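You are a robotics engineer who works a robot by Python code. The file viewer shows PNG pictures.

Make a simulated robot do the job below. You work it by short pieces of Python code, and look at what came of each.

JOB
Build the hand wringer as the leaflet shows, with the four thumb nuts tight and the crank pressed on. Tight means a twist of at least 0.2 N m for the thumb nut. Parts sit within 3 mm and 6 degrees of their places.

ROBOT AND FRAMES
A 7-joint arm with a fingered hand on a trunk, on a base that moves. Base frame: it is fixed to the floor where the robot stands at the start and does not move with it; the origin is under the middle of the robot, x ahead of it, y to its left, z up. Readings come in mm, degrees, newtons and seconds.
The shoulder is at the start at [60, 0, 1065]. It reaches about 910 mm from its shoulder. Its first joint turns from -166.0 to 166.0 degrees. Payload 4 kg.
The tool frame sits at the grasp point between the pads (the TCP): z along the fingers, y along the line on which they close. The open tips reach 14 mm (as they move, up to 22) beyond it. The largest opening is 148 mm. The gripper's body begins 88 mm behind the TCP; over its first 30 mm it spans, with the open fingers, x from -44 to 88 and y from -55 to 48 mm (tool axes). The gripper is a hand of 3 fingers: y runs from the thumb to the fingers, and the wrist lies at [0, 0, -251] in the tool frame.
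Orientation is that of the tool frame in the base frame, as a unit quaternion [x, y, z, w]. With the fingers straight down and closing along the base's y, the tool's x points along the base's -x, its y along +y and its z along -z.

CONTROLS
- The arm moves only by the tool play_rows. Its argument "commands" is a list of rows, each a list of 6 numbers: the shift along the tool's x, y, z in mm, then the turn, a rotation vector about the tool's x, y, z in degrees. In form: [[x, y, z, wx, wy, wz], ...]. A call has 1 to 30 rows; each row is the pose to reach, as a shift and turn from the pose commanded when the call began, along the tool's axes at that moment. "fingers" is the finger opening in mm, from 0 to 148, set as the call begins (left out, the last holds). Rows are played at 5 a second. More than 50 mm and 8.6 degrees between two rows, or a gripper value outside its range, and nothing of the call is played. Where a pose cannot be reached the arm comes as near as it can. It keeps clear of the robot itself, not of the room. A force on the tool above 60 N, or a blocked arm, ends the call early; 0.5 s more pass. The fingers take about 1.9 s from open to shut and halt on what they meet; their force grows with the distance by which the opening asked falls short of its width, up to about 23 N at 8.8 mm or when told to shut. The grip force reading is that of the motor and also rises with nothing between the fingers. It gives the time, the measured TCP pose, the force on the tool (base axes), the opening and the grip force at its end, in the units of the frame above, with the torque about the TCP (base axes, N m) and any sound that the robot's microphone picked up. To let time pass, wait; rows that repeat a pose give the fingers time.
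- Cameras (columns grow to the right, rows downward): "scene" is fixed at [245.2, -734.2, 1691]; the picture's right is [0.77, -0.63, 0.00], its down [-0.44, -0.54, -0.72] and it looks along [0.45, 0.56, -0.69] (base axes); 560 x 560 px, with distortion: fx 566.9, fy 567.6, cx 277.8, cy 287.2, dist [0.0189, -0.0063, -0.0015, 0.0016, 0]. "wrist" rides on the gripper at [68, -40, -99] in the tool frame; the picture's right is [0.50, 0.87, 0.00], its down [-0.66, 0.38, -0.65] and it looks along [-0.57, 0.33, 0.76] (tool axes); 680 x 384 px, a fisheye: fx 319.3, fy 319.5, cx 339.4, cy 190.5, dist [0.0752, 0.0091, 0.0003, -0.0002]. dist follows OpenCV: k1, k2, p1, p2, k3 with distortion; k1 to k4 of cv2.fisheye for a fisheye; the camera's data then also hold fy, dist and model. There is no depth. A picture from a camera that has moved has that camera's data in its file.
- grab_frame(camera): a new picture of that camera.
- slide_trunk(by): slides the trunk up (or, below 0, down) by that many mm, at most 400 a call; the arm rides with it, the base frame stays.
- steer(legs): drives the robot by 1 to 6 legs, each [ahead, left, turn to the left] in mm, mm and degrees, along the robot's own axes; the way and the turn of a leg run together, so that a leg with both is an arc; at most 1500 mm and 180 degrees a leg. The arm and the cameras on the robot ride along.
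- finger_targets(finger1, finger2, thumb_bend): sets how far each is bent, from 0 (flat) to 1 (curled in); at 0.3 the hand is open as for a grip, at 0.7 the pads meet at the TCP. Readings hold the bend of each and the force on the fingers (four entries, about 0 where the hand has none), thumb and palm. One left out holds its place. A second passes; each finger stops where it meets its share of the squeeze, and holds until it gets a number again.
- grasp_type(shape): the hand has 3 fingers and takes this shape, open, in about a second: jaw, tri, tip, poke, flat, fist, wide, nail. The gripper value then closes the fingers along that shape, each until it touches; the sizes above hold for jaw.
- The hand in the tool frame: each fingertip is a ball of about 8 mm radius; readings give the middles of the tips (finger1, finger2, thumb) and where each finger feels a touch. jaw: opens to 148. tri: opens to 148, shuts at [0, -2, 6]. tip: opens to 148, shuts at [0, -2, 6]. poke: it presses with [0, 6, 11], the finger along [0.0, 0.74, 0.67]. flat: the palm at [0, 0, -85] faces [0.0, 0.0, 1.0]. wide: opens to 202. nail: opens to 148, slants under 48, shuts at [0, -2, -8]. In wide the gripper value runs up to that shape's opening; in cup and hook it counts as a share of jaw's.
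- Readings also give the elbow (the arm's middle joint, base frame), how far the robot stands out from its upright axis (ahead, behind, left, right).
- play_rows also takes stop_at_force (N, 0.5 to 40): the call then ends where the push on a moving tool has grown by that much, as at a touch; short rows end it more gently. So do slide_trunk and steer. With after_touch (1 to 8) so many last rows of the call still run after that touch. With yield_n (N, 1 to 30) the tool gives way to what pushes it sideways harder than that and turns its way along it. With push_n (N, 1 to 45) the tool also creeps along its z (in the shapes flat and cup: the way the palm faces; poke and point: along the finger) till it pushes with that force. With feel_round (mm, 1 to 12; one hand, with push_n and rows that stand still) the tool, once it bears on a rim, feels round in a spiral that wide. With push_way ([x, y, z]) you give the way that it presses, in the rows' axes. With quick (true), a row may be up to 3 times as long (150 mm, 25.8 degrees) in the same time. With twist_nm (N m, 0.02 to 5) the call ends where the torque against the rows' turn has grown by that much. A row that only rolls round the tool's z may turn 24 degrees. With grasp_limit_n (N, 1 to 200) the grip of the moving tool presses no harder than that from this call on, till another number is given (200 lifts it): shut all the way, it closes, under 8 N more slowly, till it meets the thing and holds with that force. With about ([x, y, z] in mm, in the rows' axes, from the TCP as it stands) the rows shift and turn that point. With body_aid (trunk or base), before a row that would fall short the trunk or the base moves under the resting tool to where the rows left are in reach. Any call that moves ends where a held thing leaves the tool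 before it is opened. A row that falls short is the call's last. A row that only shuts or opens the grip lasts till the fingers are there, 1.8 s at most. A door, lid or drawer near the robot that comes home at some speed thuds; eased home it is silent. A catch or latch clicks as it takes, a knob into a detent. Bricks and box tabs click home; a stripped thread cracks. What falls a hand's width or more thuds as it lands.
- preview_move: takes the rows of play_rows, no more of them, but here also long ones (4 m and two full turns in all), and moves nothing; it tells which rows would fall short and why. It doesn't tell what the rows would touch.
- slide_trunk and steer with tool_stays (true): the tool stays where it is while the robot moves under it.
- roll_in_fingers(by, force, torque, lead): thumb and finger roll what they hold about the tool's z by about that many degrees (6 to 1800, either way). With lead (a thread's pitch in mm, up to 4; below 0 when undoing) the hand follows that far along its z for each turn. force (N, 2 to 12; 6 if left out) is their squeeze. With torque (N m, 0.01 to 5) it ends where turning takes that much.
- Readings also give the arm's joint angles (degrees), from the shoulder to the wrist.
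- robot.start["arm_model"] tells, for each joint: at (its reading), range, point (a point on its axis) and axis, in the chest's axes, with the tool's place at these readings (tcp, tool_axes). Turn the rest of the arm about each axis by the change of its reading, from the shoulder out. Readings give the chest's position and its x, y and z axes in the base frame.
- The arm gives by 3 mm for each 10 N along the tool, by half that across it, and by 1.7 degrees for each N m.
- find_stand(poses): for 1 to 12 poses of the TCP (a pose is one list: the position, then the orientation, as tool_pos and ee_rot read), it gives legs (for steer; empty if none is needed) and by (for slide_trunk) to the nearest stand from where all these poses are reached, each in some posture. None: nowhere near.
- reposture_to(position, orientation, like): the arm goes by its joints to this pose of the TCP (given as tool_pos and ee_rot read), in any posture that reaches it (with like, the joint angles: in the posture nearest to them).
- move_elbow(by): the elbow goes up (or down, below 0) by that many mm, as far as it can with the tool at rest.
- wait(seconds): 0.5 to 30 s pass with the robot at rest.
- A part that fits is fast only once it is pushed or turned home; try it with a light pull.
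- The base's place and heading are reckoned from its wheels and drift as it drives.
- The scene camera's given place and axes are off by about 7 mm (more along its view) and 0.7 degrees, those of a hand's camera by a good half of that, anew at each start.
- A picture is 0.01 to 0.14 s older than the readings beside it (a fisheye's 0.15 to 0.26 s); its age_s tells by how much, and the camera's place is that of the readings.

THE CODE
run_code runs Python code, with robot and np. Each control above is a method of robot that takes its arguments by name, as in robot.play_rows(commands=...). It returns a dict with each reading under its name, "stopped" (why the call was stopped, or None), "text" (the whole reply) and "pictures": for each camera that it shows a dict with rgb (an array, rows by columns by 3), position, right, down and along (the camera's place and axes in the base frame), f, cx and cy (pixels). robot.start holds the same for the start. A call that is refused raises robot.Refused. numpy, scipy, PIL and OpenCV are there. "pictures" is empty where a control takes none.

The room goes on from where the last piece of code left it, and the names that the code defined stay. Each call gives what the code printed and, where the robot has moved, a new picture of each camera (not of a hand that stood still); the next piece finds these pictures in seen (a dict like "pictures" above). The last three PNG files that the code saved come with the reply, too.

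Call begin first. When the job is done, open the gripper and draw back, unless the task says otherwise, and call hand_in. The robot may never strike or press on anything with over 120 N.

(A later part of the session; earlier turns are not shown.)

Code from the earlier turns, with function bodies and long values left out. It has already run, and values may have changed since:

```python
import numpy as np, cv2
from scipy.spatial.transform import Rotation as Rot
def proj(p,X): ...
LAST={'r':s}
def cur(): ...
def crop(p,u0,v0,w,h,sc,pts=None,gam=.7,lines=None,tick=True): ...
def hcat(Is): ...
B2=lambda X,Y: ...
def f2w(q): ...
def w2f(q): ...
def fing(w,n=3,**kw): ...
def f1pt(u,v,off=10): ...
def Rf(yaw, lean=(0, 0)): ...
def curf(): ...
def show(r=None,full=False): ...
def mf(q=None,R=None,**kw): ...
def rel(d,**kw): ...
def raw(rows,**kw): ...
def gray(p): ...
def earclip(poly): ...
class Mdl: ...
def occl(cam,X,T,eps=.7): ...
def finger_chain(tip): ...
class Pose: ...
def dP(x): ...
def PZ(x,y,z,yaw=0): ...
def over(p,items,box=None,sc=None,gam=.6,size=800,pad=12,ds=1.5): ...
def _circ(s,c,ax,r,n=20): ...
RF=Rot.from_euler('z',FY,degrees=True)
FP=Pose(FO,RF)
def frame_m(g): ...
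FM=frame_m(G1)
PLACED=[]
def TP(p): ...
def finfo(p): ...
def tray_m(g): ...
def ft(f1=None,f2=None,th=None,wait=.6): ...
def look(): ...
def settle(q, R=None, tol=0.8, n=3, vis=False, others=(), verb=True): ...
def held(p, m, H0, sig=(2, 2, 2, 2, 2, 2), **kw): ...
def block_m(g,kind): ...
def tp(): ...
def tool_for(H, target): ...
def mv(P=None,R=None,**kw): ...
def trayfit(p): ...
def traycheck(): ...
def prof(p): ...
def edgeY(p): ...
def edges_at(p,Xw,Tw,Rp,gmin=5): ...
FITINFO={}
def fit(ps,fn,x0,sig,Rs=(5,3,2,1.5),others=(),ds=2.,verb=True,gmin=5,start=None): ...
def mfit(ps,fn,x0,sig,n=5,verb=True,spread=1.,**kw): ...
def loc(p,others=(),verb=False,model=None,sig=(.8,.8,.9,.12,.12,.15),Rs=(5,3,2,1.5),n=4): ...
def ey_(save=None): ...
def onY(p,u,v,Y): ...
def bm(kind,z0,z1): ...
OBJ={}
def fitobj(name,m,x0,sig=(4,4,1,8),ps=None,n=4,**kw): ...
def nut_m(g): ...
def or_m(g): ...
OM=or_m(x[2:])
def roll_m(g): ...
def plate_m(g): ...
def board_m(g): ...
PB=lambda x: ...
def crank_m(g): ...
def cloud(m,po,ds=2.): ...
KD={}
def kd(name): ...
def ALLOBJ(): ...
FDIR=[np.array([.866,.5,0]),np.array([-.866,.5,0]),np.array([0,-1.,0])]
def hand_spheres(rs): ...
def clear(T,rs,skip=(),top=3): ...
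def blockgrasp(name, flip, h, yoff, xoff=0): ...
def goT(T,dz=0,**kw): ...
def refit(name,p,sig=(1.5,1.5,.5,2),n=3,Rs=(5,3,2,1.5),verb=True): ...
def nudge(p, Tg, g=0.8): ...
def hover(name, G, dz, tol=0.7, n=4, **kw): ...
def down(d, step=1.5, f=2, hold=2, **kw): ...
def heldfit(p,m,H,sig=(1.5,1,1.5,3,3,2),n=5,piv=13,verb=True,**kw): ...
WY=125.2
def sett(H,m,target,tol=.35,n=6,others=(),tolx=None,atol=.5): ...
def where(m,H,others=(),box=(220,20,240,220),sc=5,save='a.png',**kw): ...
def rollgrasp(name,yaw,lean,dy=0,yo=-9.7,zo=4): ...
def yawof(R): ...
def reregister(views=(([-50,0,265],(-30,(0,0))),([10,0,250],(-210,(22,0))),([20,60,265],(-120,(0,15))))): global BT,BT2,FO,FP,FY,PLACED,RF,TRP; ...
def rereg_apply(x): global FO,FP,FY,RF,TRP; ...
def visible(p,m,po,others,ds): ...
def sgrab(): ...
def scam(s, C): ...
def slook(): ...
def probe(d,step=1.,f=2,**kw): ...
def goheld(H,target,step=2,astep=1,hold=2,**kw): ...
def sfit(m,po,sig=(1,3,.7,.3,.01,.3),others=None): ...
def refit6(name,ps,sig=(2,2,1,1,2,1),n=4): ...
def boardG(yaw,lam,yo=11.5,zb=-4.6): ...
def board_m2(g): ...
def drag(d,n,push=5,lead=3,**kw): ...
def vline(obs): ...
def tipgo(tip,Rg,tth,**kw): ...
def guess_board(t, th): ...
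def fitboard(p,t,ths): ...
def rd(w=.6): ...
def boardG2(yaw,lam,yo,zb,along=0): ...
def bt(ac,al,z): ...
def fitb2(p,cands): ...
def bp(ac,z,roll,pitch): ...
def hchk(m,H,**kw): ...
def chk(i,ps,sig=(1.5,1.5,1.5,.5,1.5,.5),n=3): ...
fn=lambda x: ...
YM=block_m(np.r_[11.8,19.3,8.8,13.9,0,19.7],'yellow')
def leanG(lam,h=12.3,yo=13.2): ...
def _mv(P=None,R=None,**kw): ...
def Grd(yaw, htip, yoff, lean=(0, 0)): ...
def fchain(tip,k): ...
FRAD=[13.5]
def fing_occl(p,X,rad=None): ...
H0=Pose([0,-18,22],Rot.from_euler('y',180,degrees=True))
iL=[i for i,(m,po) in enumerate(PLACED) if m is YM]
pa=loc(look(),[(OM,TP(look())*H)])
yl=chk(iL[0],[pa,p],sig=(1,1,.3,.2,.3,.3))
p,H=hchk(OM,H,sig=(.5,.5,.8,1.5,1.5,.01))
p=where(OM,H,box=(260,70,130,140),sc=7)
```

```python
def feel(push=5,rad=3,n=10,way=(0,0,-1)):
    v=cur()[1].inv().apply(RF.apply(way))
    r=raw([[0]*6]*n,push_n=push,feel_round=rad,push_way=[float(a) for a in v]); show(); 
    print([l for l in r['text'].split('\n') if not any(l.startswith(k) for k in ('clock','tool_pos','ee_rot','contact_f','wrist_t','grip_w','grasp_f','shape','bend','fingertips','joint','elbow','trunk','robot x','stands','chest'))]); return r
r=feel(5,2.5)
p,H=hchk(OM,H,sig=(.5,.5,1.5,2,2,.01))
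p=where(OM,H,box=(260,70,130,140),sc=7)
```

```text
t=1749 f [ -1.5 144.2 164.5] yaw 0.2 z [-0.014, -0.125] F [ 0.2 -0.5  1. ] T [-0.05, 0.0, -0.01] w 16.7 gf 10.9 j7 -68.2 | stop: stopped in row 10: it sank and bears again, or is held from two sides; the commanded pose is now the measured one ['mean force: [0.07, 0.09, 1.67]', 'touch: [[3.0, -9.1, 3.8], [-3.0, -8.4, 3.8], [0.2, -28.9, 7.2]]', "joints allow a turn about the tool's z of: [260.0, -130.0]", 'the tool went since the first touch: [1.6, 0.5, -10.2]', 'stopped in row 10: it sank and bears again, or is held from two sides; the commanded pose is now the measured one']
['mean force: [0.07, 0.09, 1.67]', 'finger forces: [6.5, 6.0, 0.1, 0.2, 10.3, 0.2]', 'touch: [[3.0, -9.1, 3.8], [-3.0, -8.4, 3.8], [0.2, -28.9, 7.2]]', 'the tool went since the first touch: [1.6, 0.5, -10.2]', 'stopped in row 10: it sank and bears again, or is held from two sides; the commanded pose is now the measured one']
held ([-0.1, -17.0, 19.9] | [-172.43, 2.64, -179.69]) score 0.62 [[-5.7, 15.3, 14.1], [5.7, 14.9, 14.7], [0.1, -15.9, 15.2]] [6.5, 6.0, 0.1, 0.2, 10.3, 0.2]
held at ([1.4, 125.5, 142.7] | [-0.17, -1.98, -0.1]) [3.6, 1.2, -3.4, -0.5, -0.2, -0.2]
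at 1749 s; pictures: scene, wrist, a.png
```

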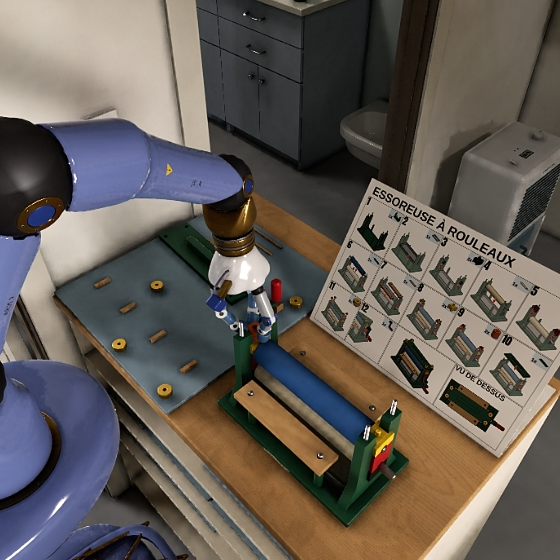

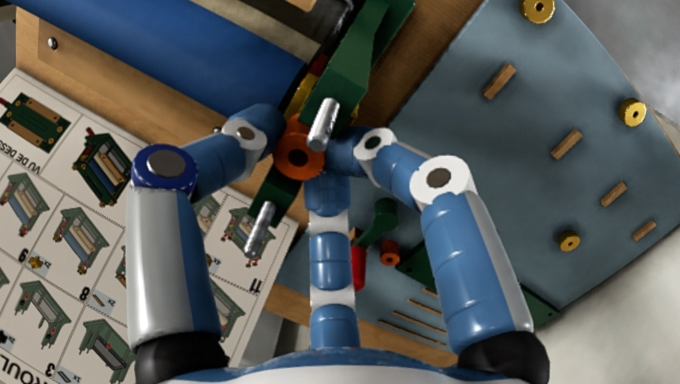

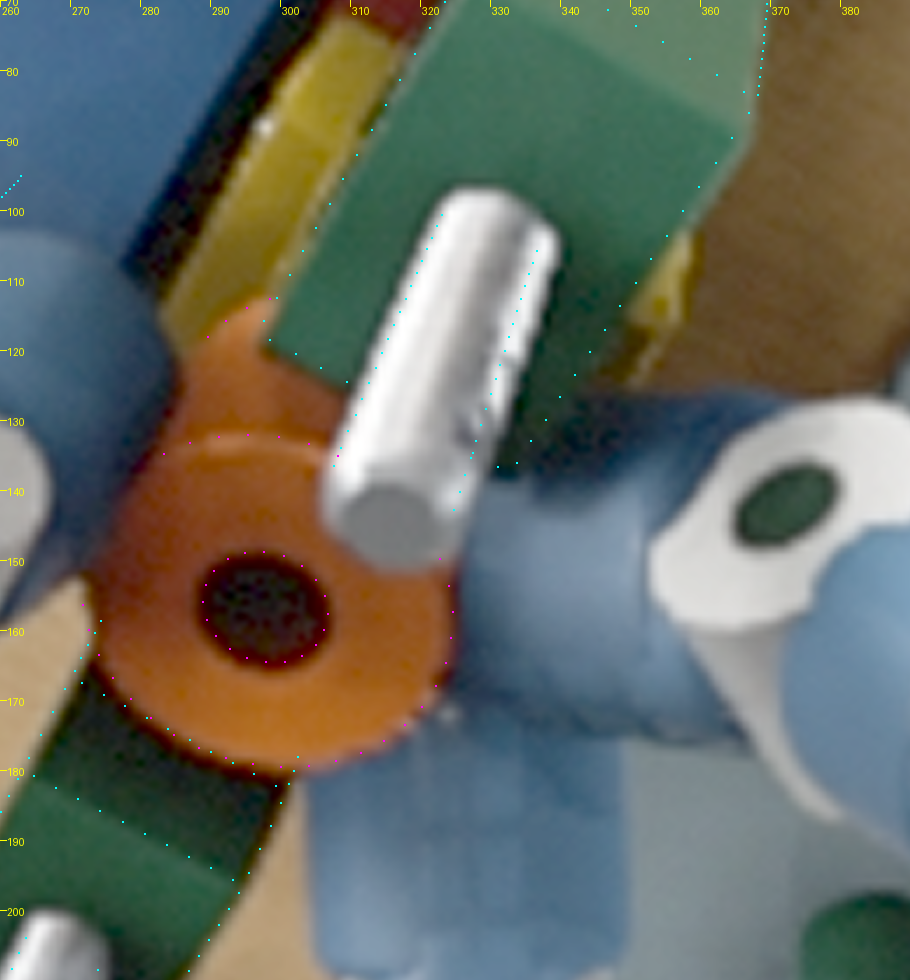

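```python
r=ft(.69,.69,.55,wait=1)
p1=look()
r=down(-50,step=3,f=3)
p2=look()
PLACED.append((OM,FP*PZ(-.5,125.4,144.4)))
p1=loc(p1); p2=loc(p2)
po=chk(-1,[p1,p2],sig=(1.5,1.5,1.5,1,1,.01))
hcat([over(p_,[(OM,po),(FM,FP)]+PLACED[:-1],box=(260,50,130,150),sc=6,gam=.45) for p_ in (p1,p2)]).save('a.png')
```

```text
tips [[8.5, 5.0, 5.5], [-6.2, 2.6, 4.6], [0.0, -35.7, 6.2]] ff [0.0, 0.0, 0.1, 0.0, 0.2, 0.1] None 
t=1755 f [ -1.6 142.8 211. ] yaw 0.2 z [-0.014, -0.123] F [-0.6 -0.5  0.5] T [-0.02, 0.04, 0.0] w 26.3 gf 0.1 j7 -74.1   ['mean force: [0.02, -0.1, 0.41]', "joints allow a turn about the tool's z of: [260.0, -130.0]"]
-1 ([-1.8, 126.3, 146.7] | [-0.63, 0.94, -0.01]) score 0.53 182
at 1755 s; pictures: scene, wrist, a.png
```

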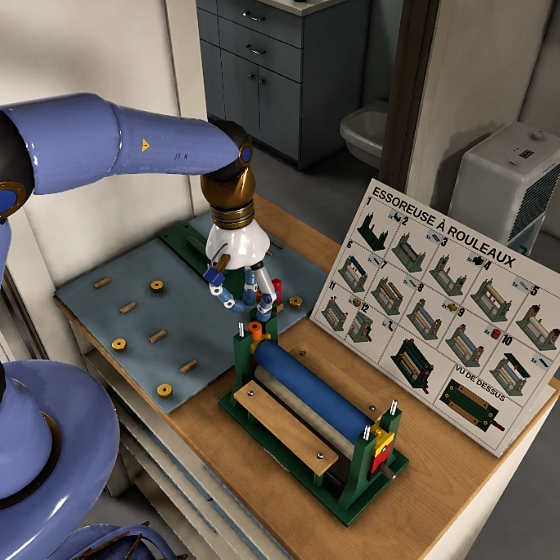

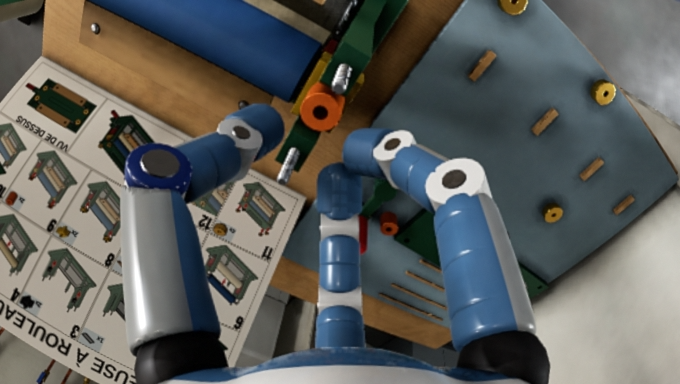

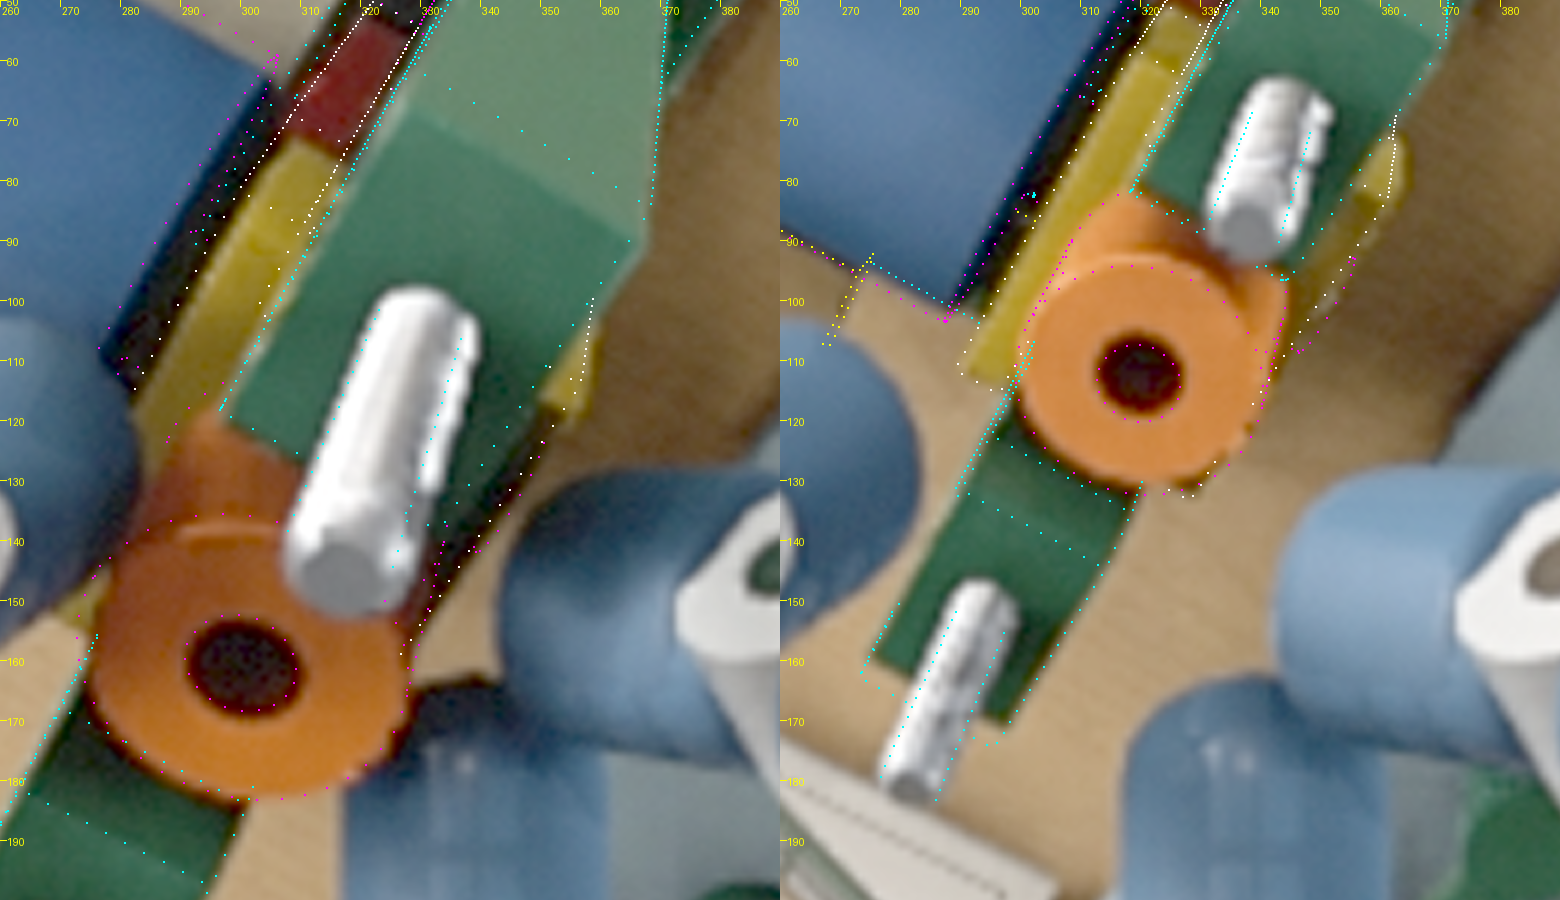

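```python
r=mf([0,150,250],step=10)
r=mf([0,250,250],Rf(-110,(0,-20)),step=20)
r=ft(.4,.4,.4,wait=0)
r=mf([0,235,160],step=10,stop_at_force=4)
p3=loc(look())
po=chk(-1,[p3],sig=(1.5,.5,1.5,1,1,.01))
u=proj(p3,f2w([0,WY,130])[None])[0]; print(u)
b=(u[0]-60,u[1]-80,120,160)
hcat([over(p3,[(OM,po),(FM,FP)]+PLACED[:-1],box=b,sc=6,gam=.5),crop(p3,*b,6,gam=.5)]).save('a.png')
```

```text
t=1756 f [  0.2 150.9 250.6] yaw 0.2 z [-0.014, -0.123] F [-0.3  0.7  0. ] T [-0.05, 0.01, 0.01] w 26.3 gf 0.0 j7 -77.2   ["joints allow a turn about the tool's z of: [260.0, -130.0]"]
t=1760 f [ -0.  248.7 251.5] yaw -108.8 z [0.007, -0.34] F [ 0.9 -0.7 -0.3] T [-0.01, 0.01, -0.01] w 26.3 gf 0.1 j7 54.1   ["joints allow a turn about the tool's z of: [120.0, -260.0]"]
tips [[39.3, 22.4, 8.7], [-36.6, 21.3, 8.2], [-0.2, -63.2, 6.4]] ff [0.0, 0.1, 0.0, 0.0, 0.0, 0.0] None 
t=1765 f [  0.  235.8 158.1] yaw -108.8 z [0.004, -0.343] F [-0.2  1.   0.4] T [0.0, 0.0, -0.01] w 94.9 gf 0.1 j7 63.8   ["joints allow a turn about the tool's z of: [120.0, -260.0]"]
-1 ([-1.0, 125.2, 144.6] | [-0.53, -0.01, 0.0]) score 0.75 92
[317.8 215.1]
at 1765 s; pictures: scene, wrist, a.png
```

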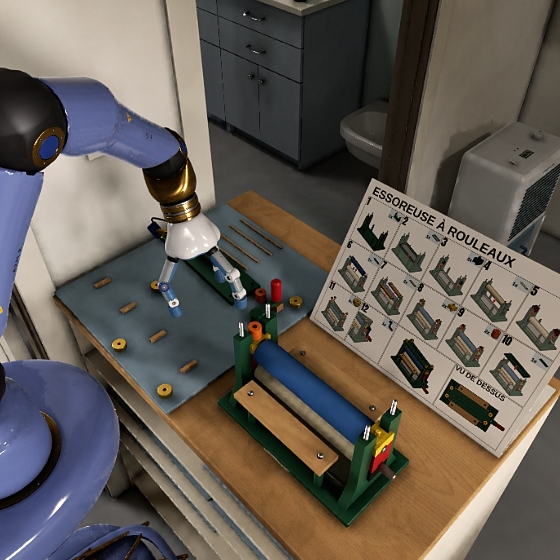

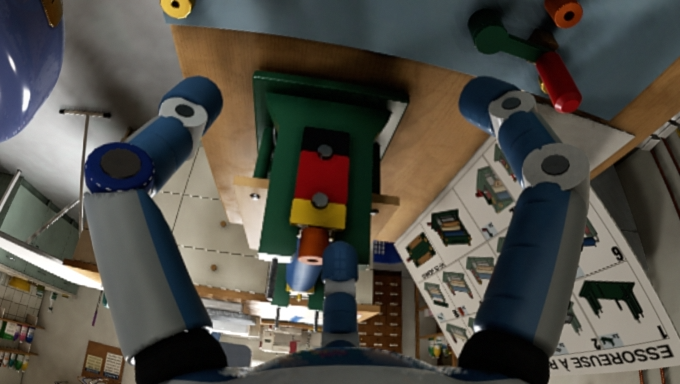

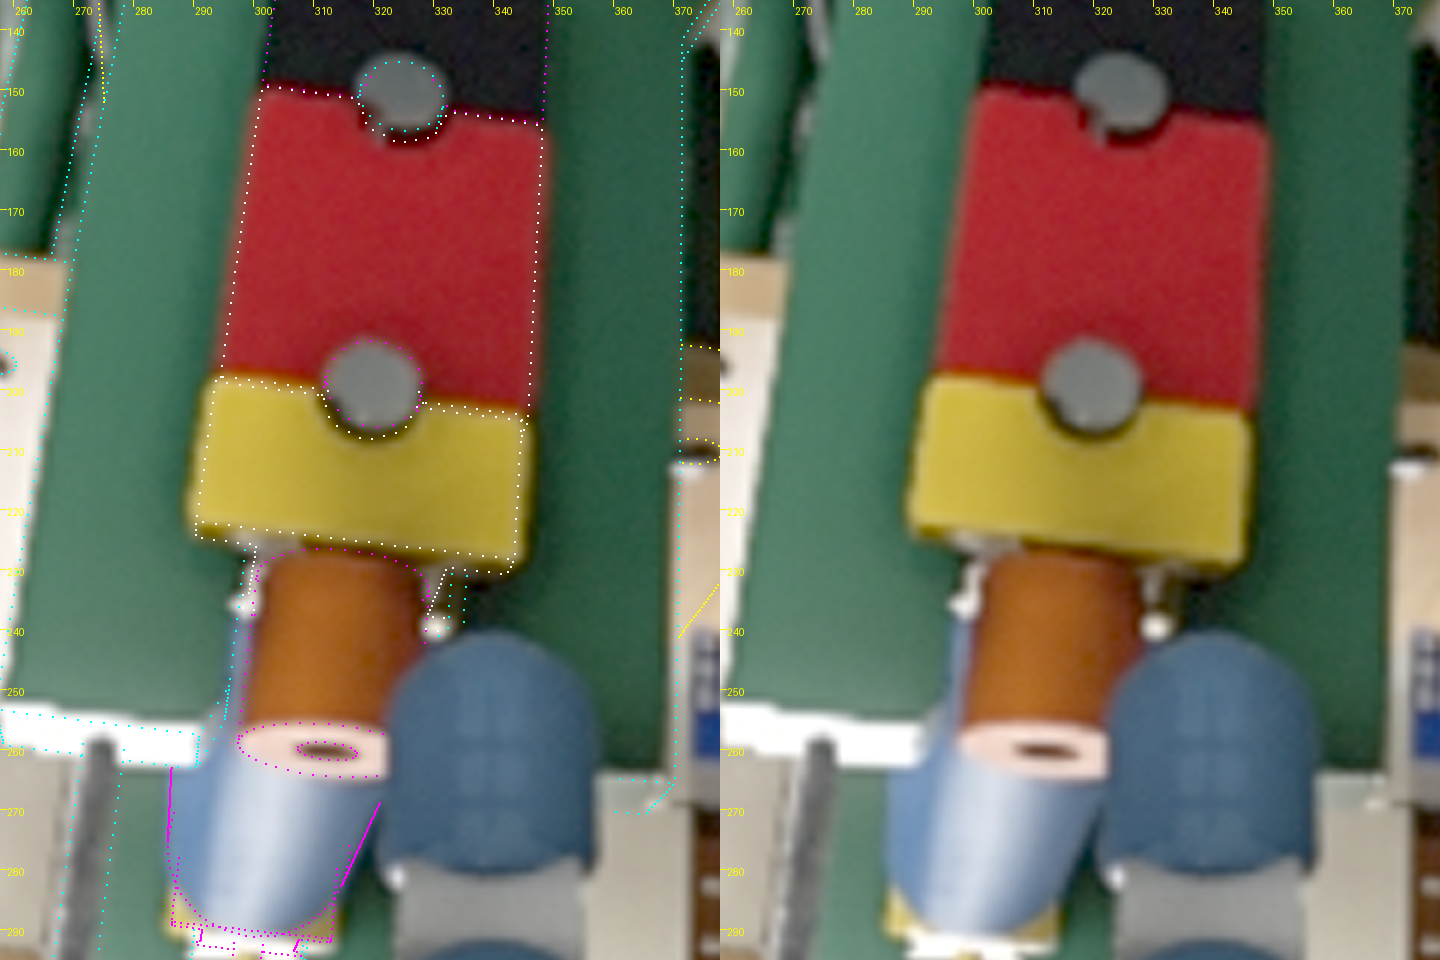

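```python
PLACED[-1]=(OM,po)
r=mf([0,260,230],step=15)
r=ft(.69,.69,.52,wait=0)
for yaw in (-110,-100,-95,-90,-85,-80,-70,70,80,90,100):
    T=OBJ['or2'][1]*Grd(yaw,16.5,-15); print(yaw,clear(T,(10.4,10.4,41),skip=('or2',),top=4))
G=Grd(-90,16.5,-15.); T=OBJ['or2'][1]*G
r=mv(T.P+[0,0,130],T.R,step=25)
p=look()
for k in ('or2','crank','plate'): print(k,FP.inv()*refit(k,p,verb=False),FITINFO['score'])
over(p,[OBJ['or2'],OBJ['crank'],OBJ['plate']],box=(240,0,260,160),sc=4).save('a.png')
```

```text
t=1766 f [ -0.2 260.  231.2] yaw -108.7 z [0.007, -0.34] F [0.  0.4 0.5] T [0.0, -0.04, -0.03] w 94.9 gf 0.1 j7 57.6   ["joints allow a turn about the tool's z of: [120.0, -260.0]"]
tips [[23.7, 14.2, 10.1], [-24.3, 13.5, 9.6], [0.2, -41.5, 5.9]] ff [0.0, 0.1, 0.0, 0.1, 0.0, 0.0] None 
-110 [(-6.3, 'crank', 'f2.1'), (-0.5, 'fix', 'f2.2'), (7.5, 'plate', 'f3.2'), (20.9, 'nut4', 'f2.2')]
-100 [(0.9, 'crank', 'f2.1'), (2.5, 'fix', 'f2.2'), (7.9, 'plate', 'f1.2'), (21.9, 'nut4', 'f2.2')]
-95 [(4.2, 'crank', 'f2.2'), (4.5, 'fix', 'f2.2'), (6.1, 'plate', 'f1.2'), (22.8, 'nut4', 'f2.2')]
-90 [(4.3, 'plate', 'f1.2'), (6.6, 'fix', 'f2.2'), (7.3, 'crank', 'f2.2'), (23.9, 'nut4', 'f2.2')]
-85 [(2.8, 'plate', 'f1.2'), (8.8, 'fix', 'f2.2'), (10.3, 'crank', 'f2.2'), (25.6, 'nut4', 'f2.2')]
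-80 [(1.5, 'plate', 'f1.2'), (11.1, 'fix', 'f2.2'), (13.4, 'crank', 'f2.2'), (27.6, 'nut4', 'f2.2')]
-70 [(-0.8, 'plate', 'f1.2'), (9.6, 'crank', 'f3.2'), (15.7, 'fix', 'f2.2'), (32.7, 'nut4', 'f2.2')]
70 [(1.0, 'plate', 'f2.2'), (8.5, 'crank', 'f1.2'), (11.4, 'fix', 'f3.2'), (33.1, 'nut4', 'f3.2')]
80 [(3.1, 'plate', 'f2.2'), (5.1, 'crank', 'f1.2'), (15.9, 'fix', 'f3.2'), (38.2, 'nut4', 'f3.2')]
90 [(2.2, 'crank', 'f1.2'), (6.0, 'plate', 'f2.2'), (16.1, 'fix', 'f1.2'), (43.4, 'nut4', 'f3.2')]
100 [(-0.9, 'crank', 'f1.2'), (9.2, 'plate', 'f2.2'), (11.8, 'fix', 'f1.2'), (48.4, 'nut4', 'f3.2')]
t=1770 f [162.9 283.3 158.6] yaw -90.2 z [-0.007, -0.001] F [-0.6  0.3  0.7] T [-0.04, 0.02, 0.0] w 32.4 gf 0.1 j7 28.0   ["joints allow a turn about the tool's z of: [190.0, -210.0]"]
or2 ([148.9, 284.6, 8.0] | [0.0, 0.0, 0.05]) 0.7918512224251086
crank ([102.5, 246.4, 7.0] | [0.0, 0.0, -1.04]) 0.6609939214934739
plate ([141.7, 449.4, 19.2] | [0.0, 0.0, -4.67]) 0.7160950246285566
at 1770 s; pictures: scene, wrist, a.png
```

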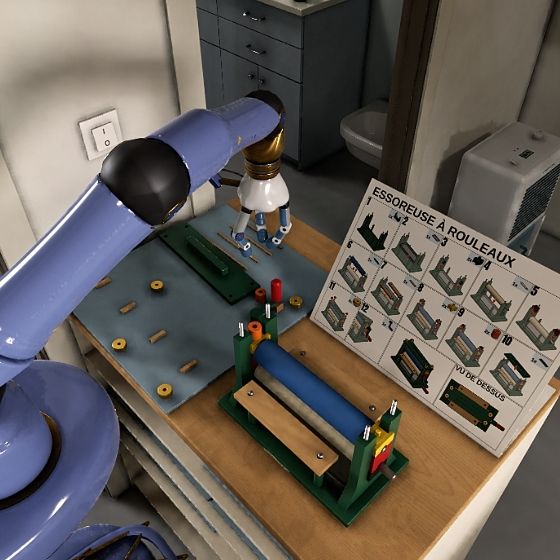

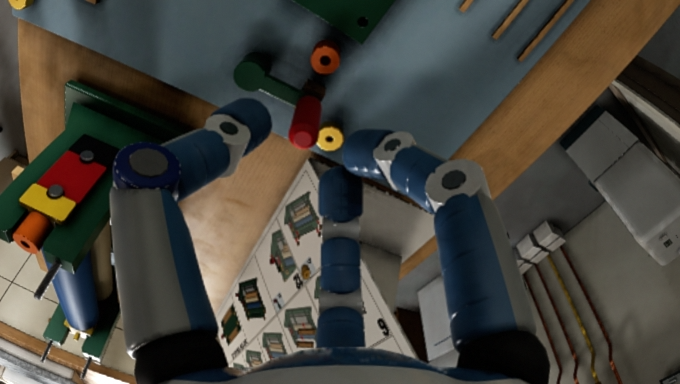

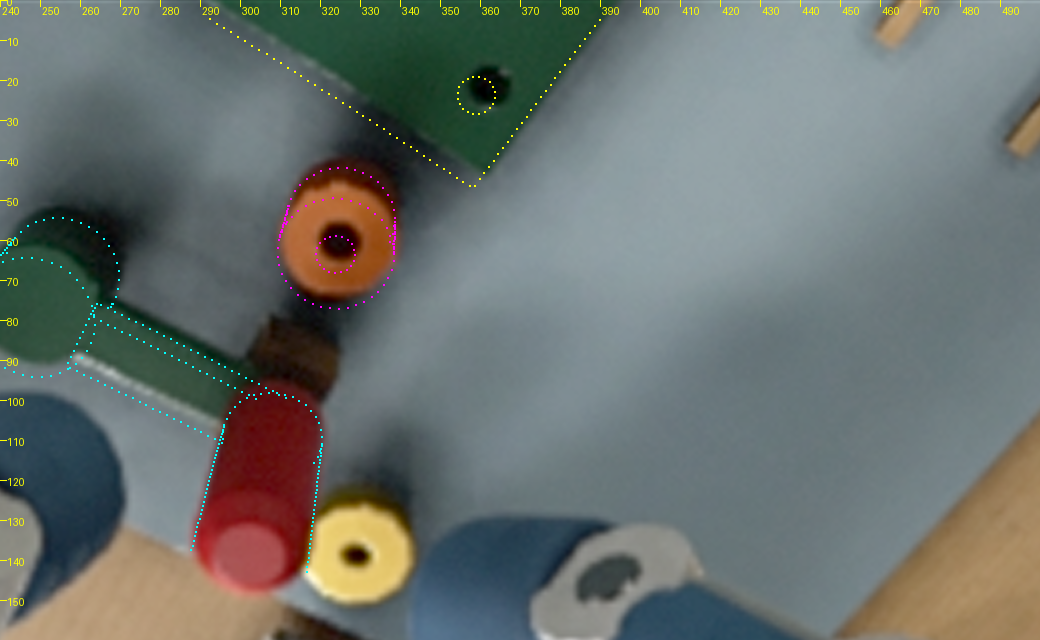

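```python
for k in ('or2','crank','plate'): OBJ[k]=(OBJ[k][0],refit(k,p,verb=False))
KD.clear()
G=Grd(-89,17,-14.5); T=OBJ['or2'][1]*G
r=mv(T.P+[0,0,70],T.R,step=8,stop_at_force=3)
p,po,e=hover('or2',G,65,sig=(2,2,.5,.01)); OBJ['or2']=(OM,po)
r=down(38,step=2.5,f=2)
p,po,e=hover('or2',G,27,sig=(2,2,.5,.01),tol=.6); OBJ['or2']=(OM,po)
for k in ('crank','plate'): OBJ[k]=(OBJ[k][0],refit(k,p,verb=False))
KD.clear(); print(clear(po*G,(10.4,10.4,41),skip=('or2',),top=4))
over(p,[OBJ['or2'],OBJ['crank'],OBJ['plate']],box=(220,30,240,200),sc=4).save('a.png')
```

```text
t=1773 f [164.6 281.1 101.3] yaw -88.9 z [0.004, -0.002] F [ 0.1  0.1 -1. ] T [0.02, -0.02, 0.02] w 32.4 gf 0.0 j7 29.2   ["joints allow a turn about the tool's z of: [200.0, -210.0]"]
hover 1 err [-0.2 -0.4 -0.6] [0.3 0.1 0.1] thing ([149.4, 283.1, 7.8] | [0.0, 0.0, 0.05]) score 0.78
t=1778 f [162.3 284.   60.2] yaw -88.9 z [0.004, -0.002] F [ 0.2 -0.  -0.5] T [0.0, -0.02, 0.0] w 32.4 gf 0.1 j7 30.6   ['mean force: [-0.09, -0.11, 0.09]', "joints allow a turn about the tool's z of: [200.0, -210.0]"]
hover 1 err [ 0.   0.1 -0.7] [-0.2 -0.2 -0.5] thing ([148.7, 283.0, 7.8] | [0.0, 0.0, 0.05]) score 0.64
[(4.2, 'plate', 'f1.2'), (7.1, 'fix', 'f2.2'), (8.0, 'crank', 'f2.2'), (25.3, 'nut4', 'f2.2')]
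at 1779 s; pictures: scene, wrist, a.png
```

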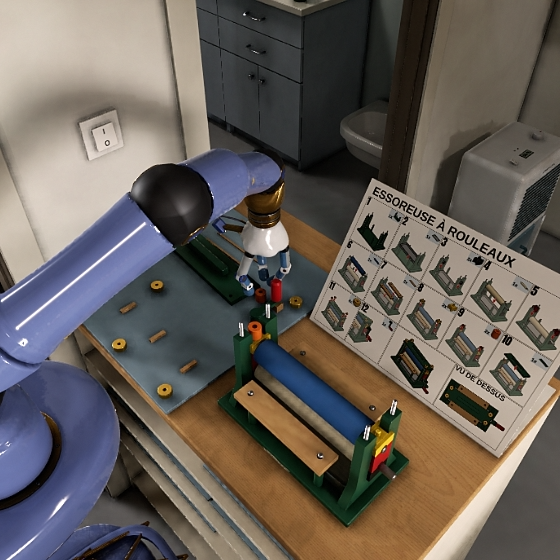

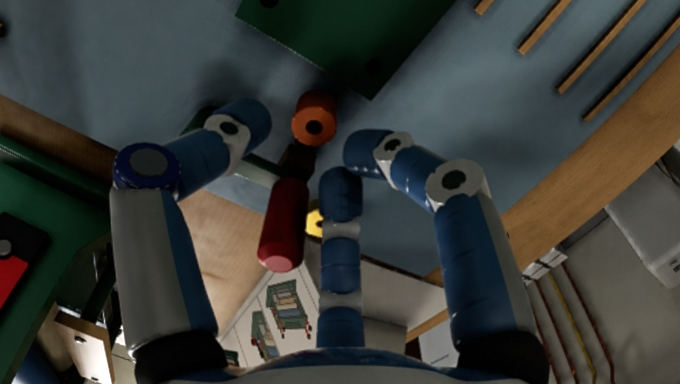

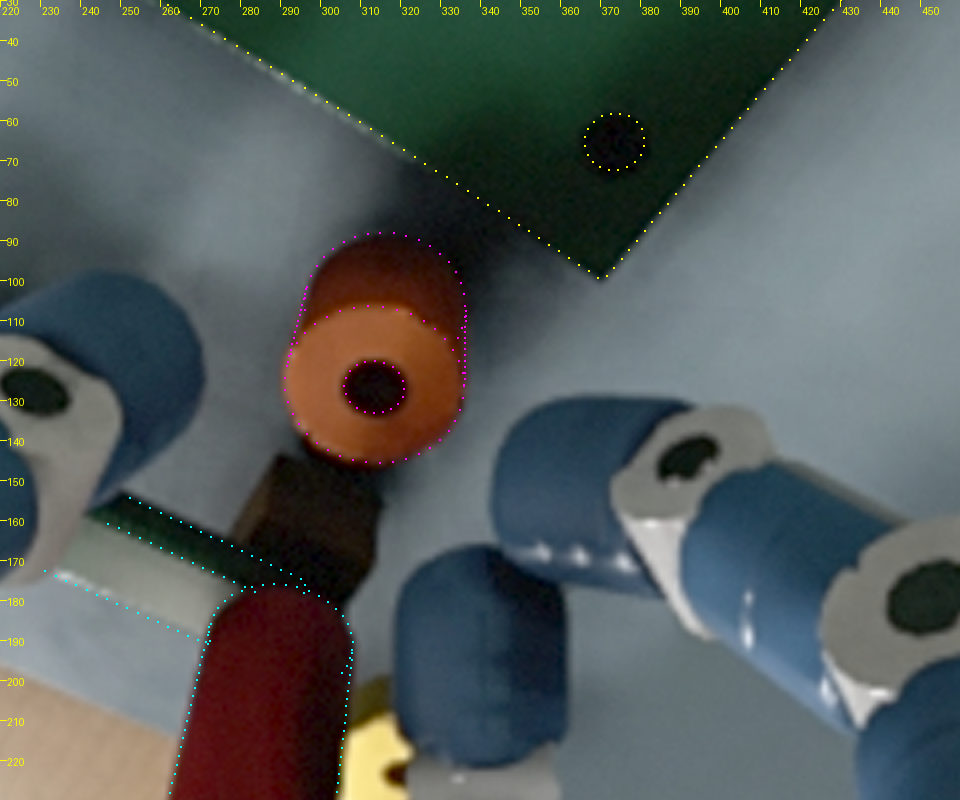

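```python
r=down(27.5,step=1.5,f=1.5)
p=look(); po=refit('or2',p,sig=(1.5,1.5,1,.01)); Hh=TP(p).inv()*po; print('in tool',Hh)
dx,dy=Hh.P[0],Hh.P[1]+12
if not r['stopped']:
    raw([[dx*k/3,dy*k/3,0,0,0,0] for k in (1,2,3,3)],stop_at_force=2)
    r=ft(None,None,.57,wait=.6)
    r=ft(.705,.705,.63,wait=1)
    p=look(); H=heldfit(p,OM,Pose([0,-9,22.5],Rot.from_euler('y',180,degrees=True)),sig=(1.5,1.5,1,4,4,.01),piv=16,verb=False); print(H,FITINFO['score'])
    over(p,[(OM,TP(p)*H)],box=(260,60,160,160),sc=5).save('a.png')
```

```text
t=1784 f [163.7 283.9  29.8] yaw -89.5 z [-0.003, 0.003] F [-0.5  0.2  1.2] T [-0.02, 0.0, -0.02] w 32.4 gf 0.1 j7 31.1   ['mean force: [0.11, -0.25, 0.38]', "joints allow a turn about the tool's z of: [200.0, -210.0]"]
mfit [1.02, -0.01, -0.45, 0.0] sd [0.11, 0.29, 0.42, 0.01] n 112 score 0.64
in tool ([-0.3, -14.4, 22.2] | [179.8, 0.11, 90.54])
tips [[9.6, 4.8, 6.3], [-9.2, 4.4, 6.2], [0.0, -33.9, 5.5]] ff [0.0, 0.0, 0.0, 0.0, 0.0, 0.0] None 
tips [[7.7, 6.1, 6.1], [-8.5, 7.0, 5.4], [-1.0, -23.1, 6.7]] ff [8.2, 10.5, 0.1, 0.1, 18.1, 0.1] [[4.5, 1.0, 6.5], [-5.9, 2.2, 6.1], [-0.2, -18.3, 7.1]] 
([-0.2, -6.9, 22.6] | [-178.04, 0.44, -179.99]) 0.5767297062621415
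at 1788 s; pictures: scene, wrist, a.png
```

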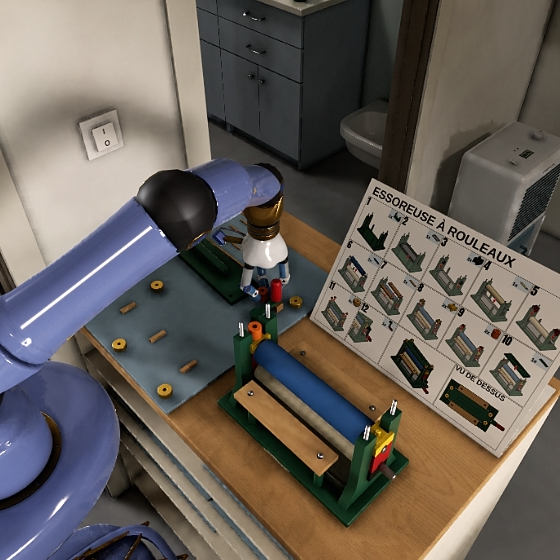

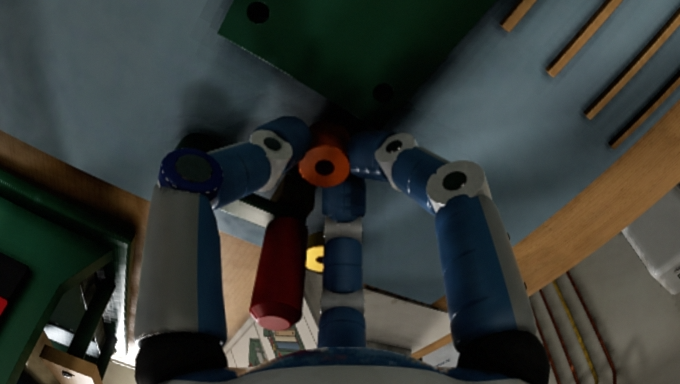

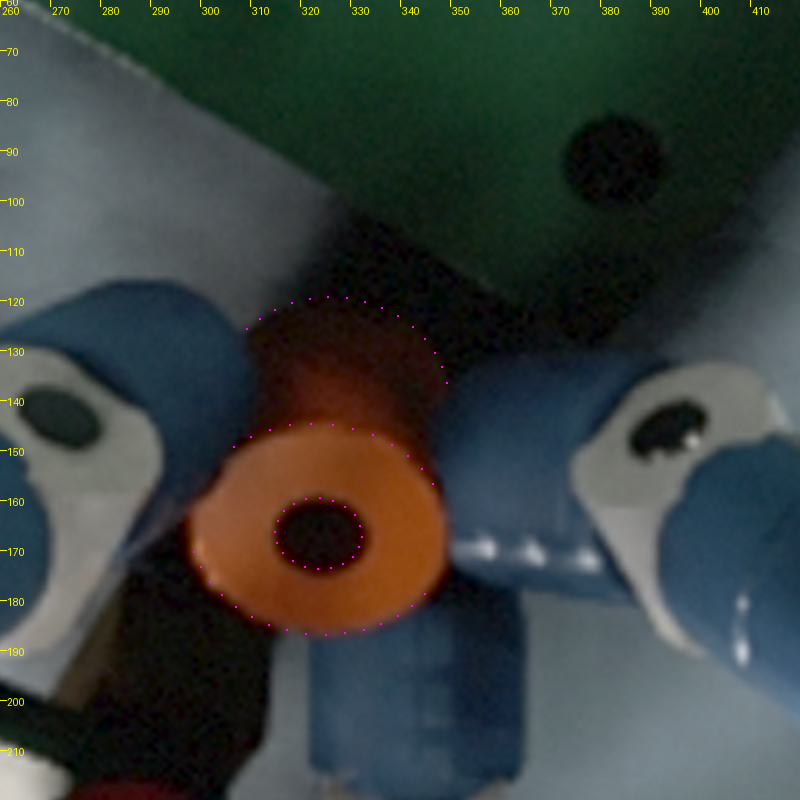

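```python
r=down(-3,step=1.5,f=None)
r=ft(.715,.715,.612,wait=.8)
del OBJ['or2']; KD.clear()
r=down(-75,step=4,f=4)
p=look()
H=heldfit(p,OM,Pose([0,-17,22],Rot.from_euler('y',180,degrees=True)*Rot.from_euler('x',-5,degrees=True)),sig=(2,2,1.5,5,5,.01),piv=16); print(H,FITINFO['score'], np.round(H.inv()(np.array(LAST['r']['fingertips'])),1))
over(p,[(OM,TP(p)*H)],box=(250,90,110,110),sc=8,ds=1).save('a.png')
```

```text
t=1789 f [161.8 284.4  33.4] yaw -89.5 z [-0.003, 0.003] F [0.2 0.4 0.1] T [0.01, 0.0, 0.01] w 15.3 gf 17.7 j7 31.2   ['mean force: [-0.47, -0.03, -0.05]', 'touch: [[5.4, 0.8, 6.5], [-5.8, 2.0, 5.4], [-0.4, -17.9, 6.8]]', "joints allow a turn about the tool's z of: [200.0, -210.0]"]
tips [[6.8, 3.7, 4.7], [-4.5, 3.0, 5.7], [0.1, -29.6, 6.0]] ff [0.1, 3.6, 0.1, 0.1, 3.2, 0.0] [None, [-0.9, -1.4, 5.2], [0.5, -22.6, 5.1]] 
t=1796 f [161.  283.  108.1] yaw -89.5 z [-0.003, 0.003] F [ 0.6  0.3 -0.1] T [0.03, 0.02, -0.01] w 19.1 gf 3.3 j7 29.1   ['mean force: [0.15, 0.42, -0.28]', 'touch: [-, [-0.5, -0.9, 5.0], [0.0, -23.3, 6.1]]', "joints allow a turn about the tool's z of: [200.0, -210.0]"]
mfit [-0.91, 3.25, -0.18, 6.29, -2.53, 0.0] sd [0.3, 0.19, 0.48, 0.47, 0.43, 0.01] n 75 score 0.74
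([0.2, -12.0, 22.5] | [-178.71, 2.52, 179.92]) 0.7440765476083548 [[ -5.8  16.1  17.7]
 [  5.5  15.4  16.2]
 [  0.8 -17.2  16.9]]
at 1796 s; pictures: scene, wrist, a.png
```

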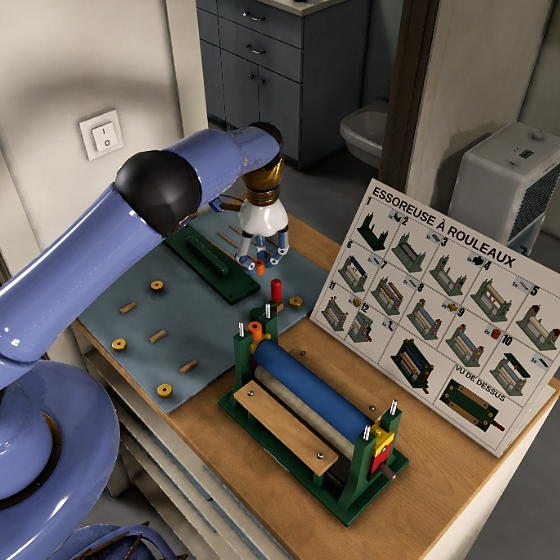

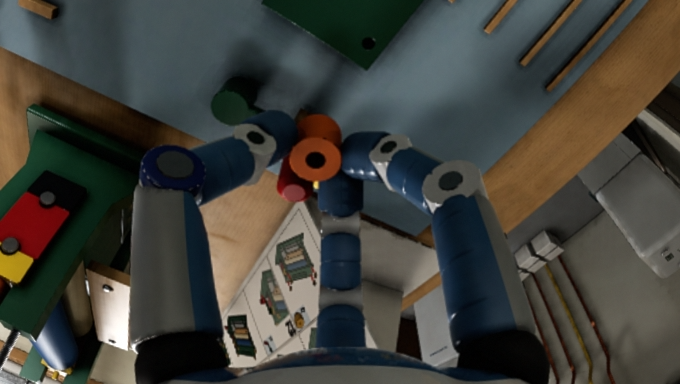

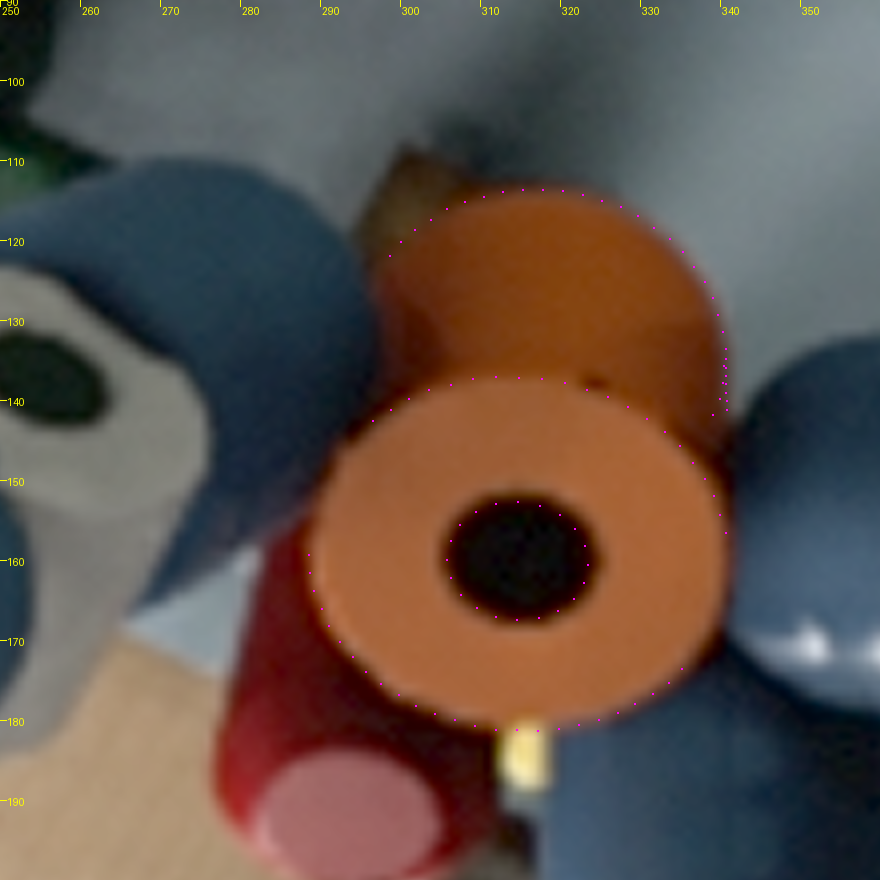

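```python
r=ft(None,None,.625,wait=.8)
p=look()
H=heldfit(p,OM,H,sig=(2,3,1.5,5,5,.01),piv=16); print(H,FITINFO['score'], np.round(H.inv()(np.array(LAST['r']['fingertips'])),1))
over(p,[(OM,TP(p)*H)],box=(250,90,110,110),sc=8,ds=1).save('a.png')
```

```text
tips [[5.4, 8.4, 5.5], [-8.5, 8.3, 6.6], [0.0, -22.3, 4.5]] ff [4.4, 2.8, 0.0, 0.1, 7.8, 0.0] [[1.8, 3.8, 5.8], [-5.0, 3.9, 5.7], [0.0, -16.9, 5.8]] 
mfit [0.29, 1.32, -0.86, -0.87, 4.17, 0.0] sd [0.28, 0.17, 0.52, 0.45, 0.43, 0.01] n 80 score 0.72
([1.0, -10.9, 23.3] | [-179.57, -1.65, 179.86]) 0.7246818175579663 [[ -4.8  19.5  17.6]
 [  9.1  19.3  16.9]
 [  0.5 -11.2  18.9]]
at 1798 s; pictures: scene, wrist, a.png
```

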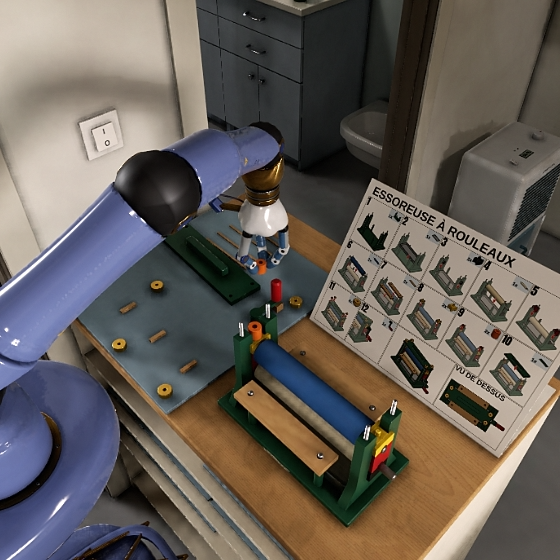

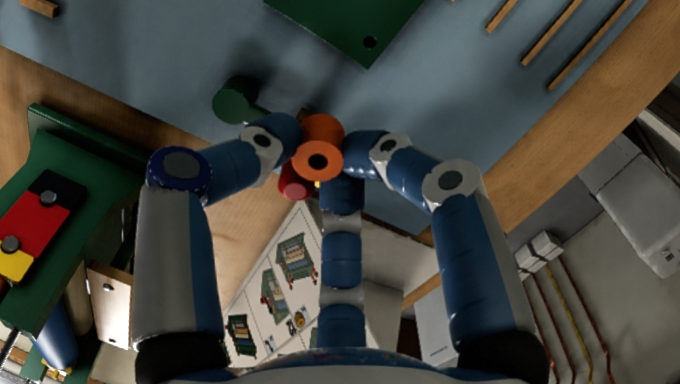

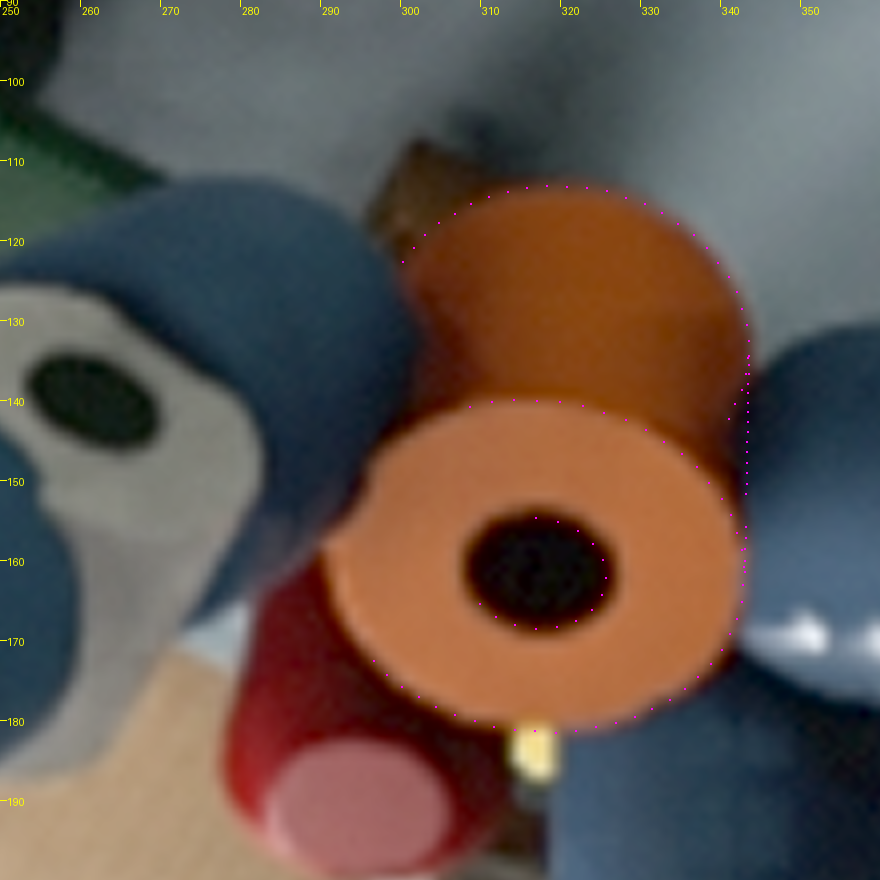

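```python
r=ft(.715,.715,.625,wait=1.5)
print(r['bend'])
p=look()
H=heldfit(p,OM,Pose([0,(r['fingertips'][2][1]+16),22.5],Rot.from_euler('y',180,degrees=True)),sig=(2,3,1.5,5,5,.01),piv=16); print(H,FITINFO['score'], np.round(H.inv()(np.array(LAST['r']['fingertips'])),1))
over(p,[(OM,TP(p)*H)],box=(250,90,110,110),sc=8,ds=1).save('a.png')
```

```text
tips [[5.2, 7.7, 4.5], [-9.7, 5.4, 5.0], [-0.1, -23.5, 3.3]] ff [3.1, 9.5, 0.0, 0.0, 11.8, 0.1] [[2.2, 1.9, 3.2], [-6.8, 0.7, 5.0], [-0.5, -19.7, 5.6]] 
[0.7, 0.69, 0.6]
mfit [0.62, -3.34, -0.08, 2.85, -3.02, 0.0] sd [0.33, 0.2, 0.53, 0.5, 0.45, 0.01] n 77 score 0.72
([-1.5, -10.0, 22.5] | [-177.15, 3.02, -179.92]) 0.7237496254712222 [[ -5.7  18.6  17.5]
 [  9.1  16.3  16.3]
 [ -0.3 -12.5  19.9]]
at 1800 s; pictures: scene, wrist, a.png
```

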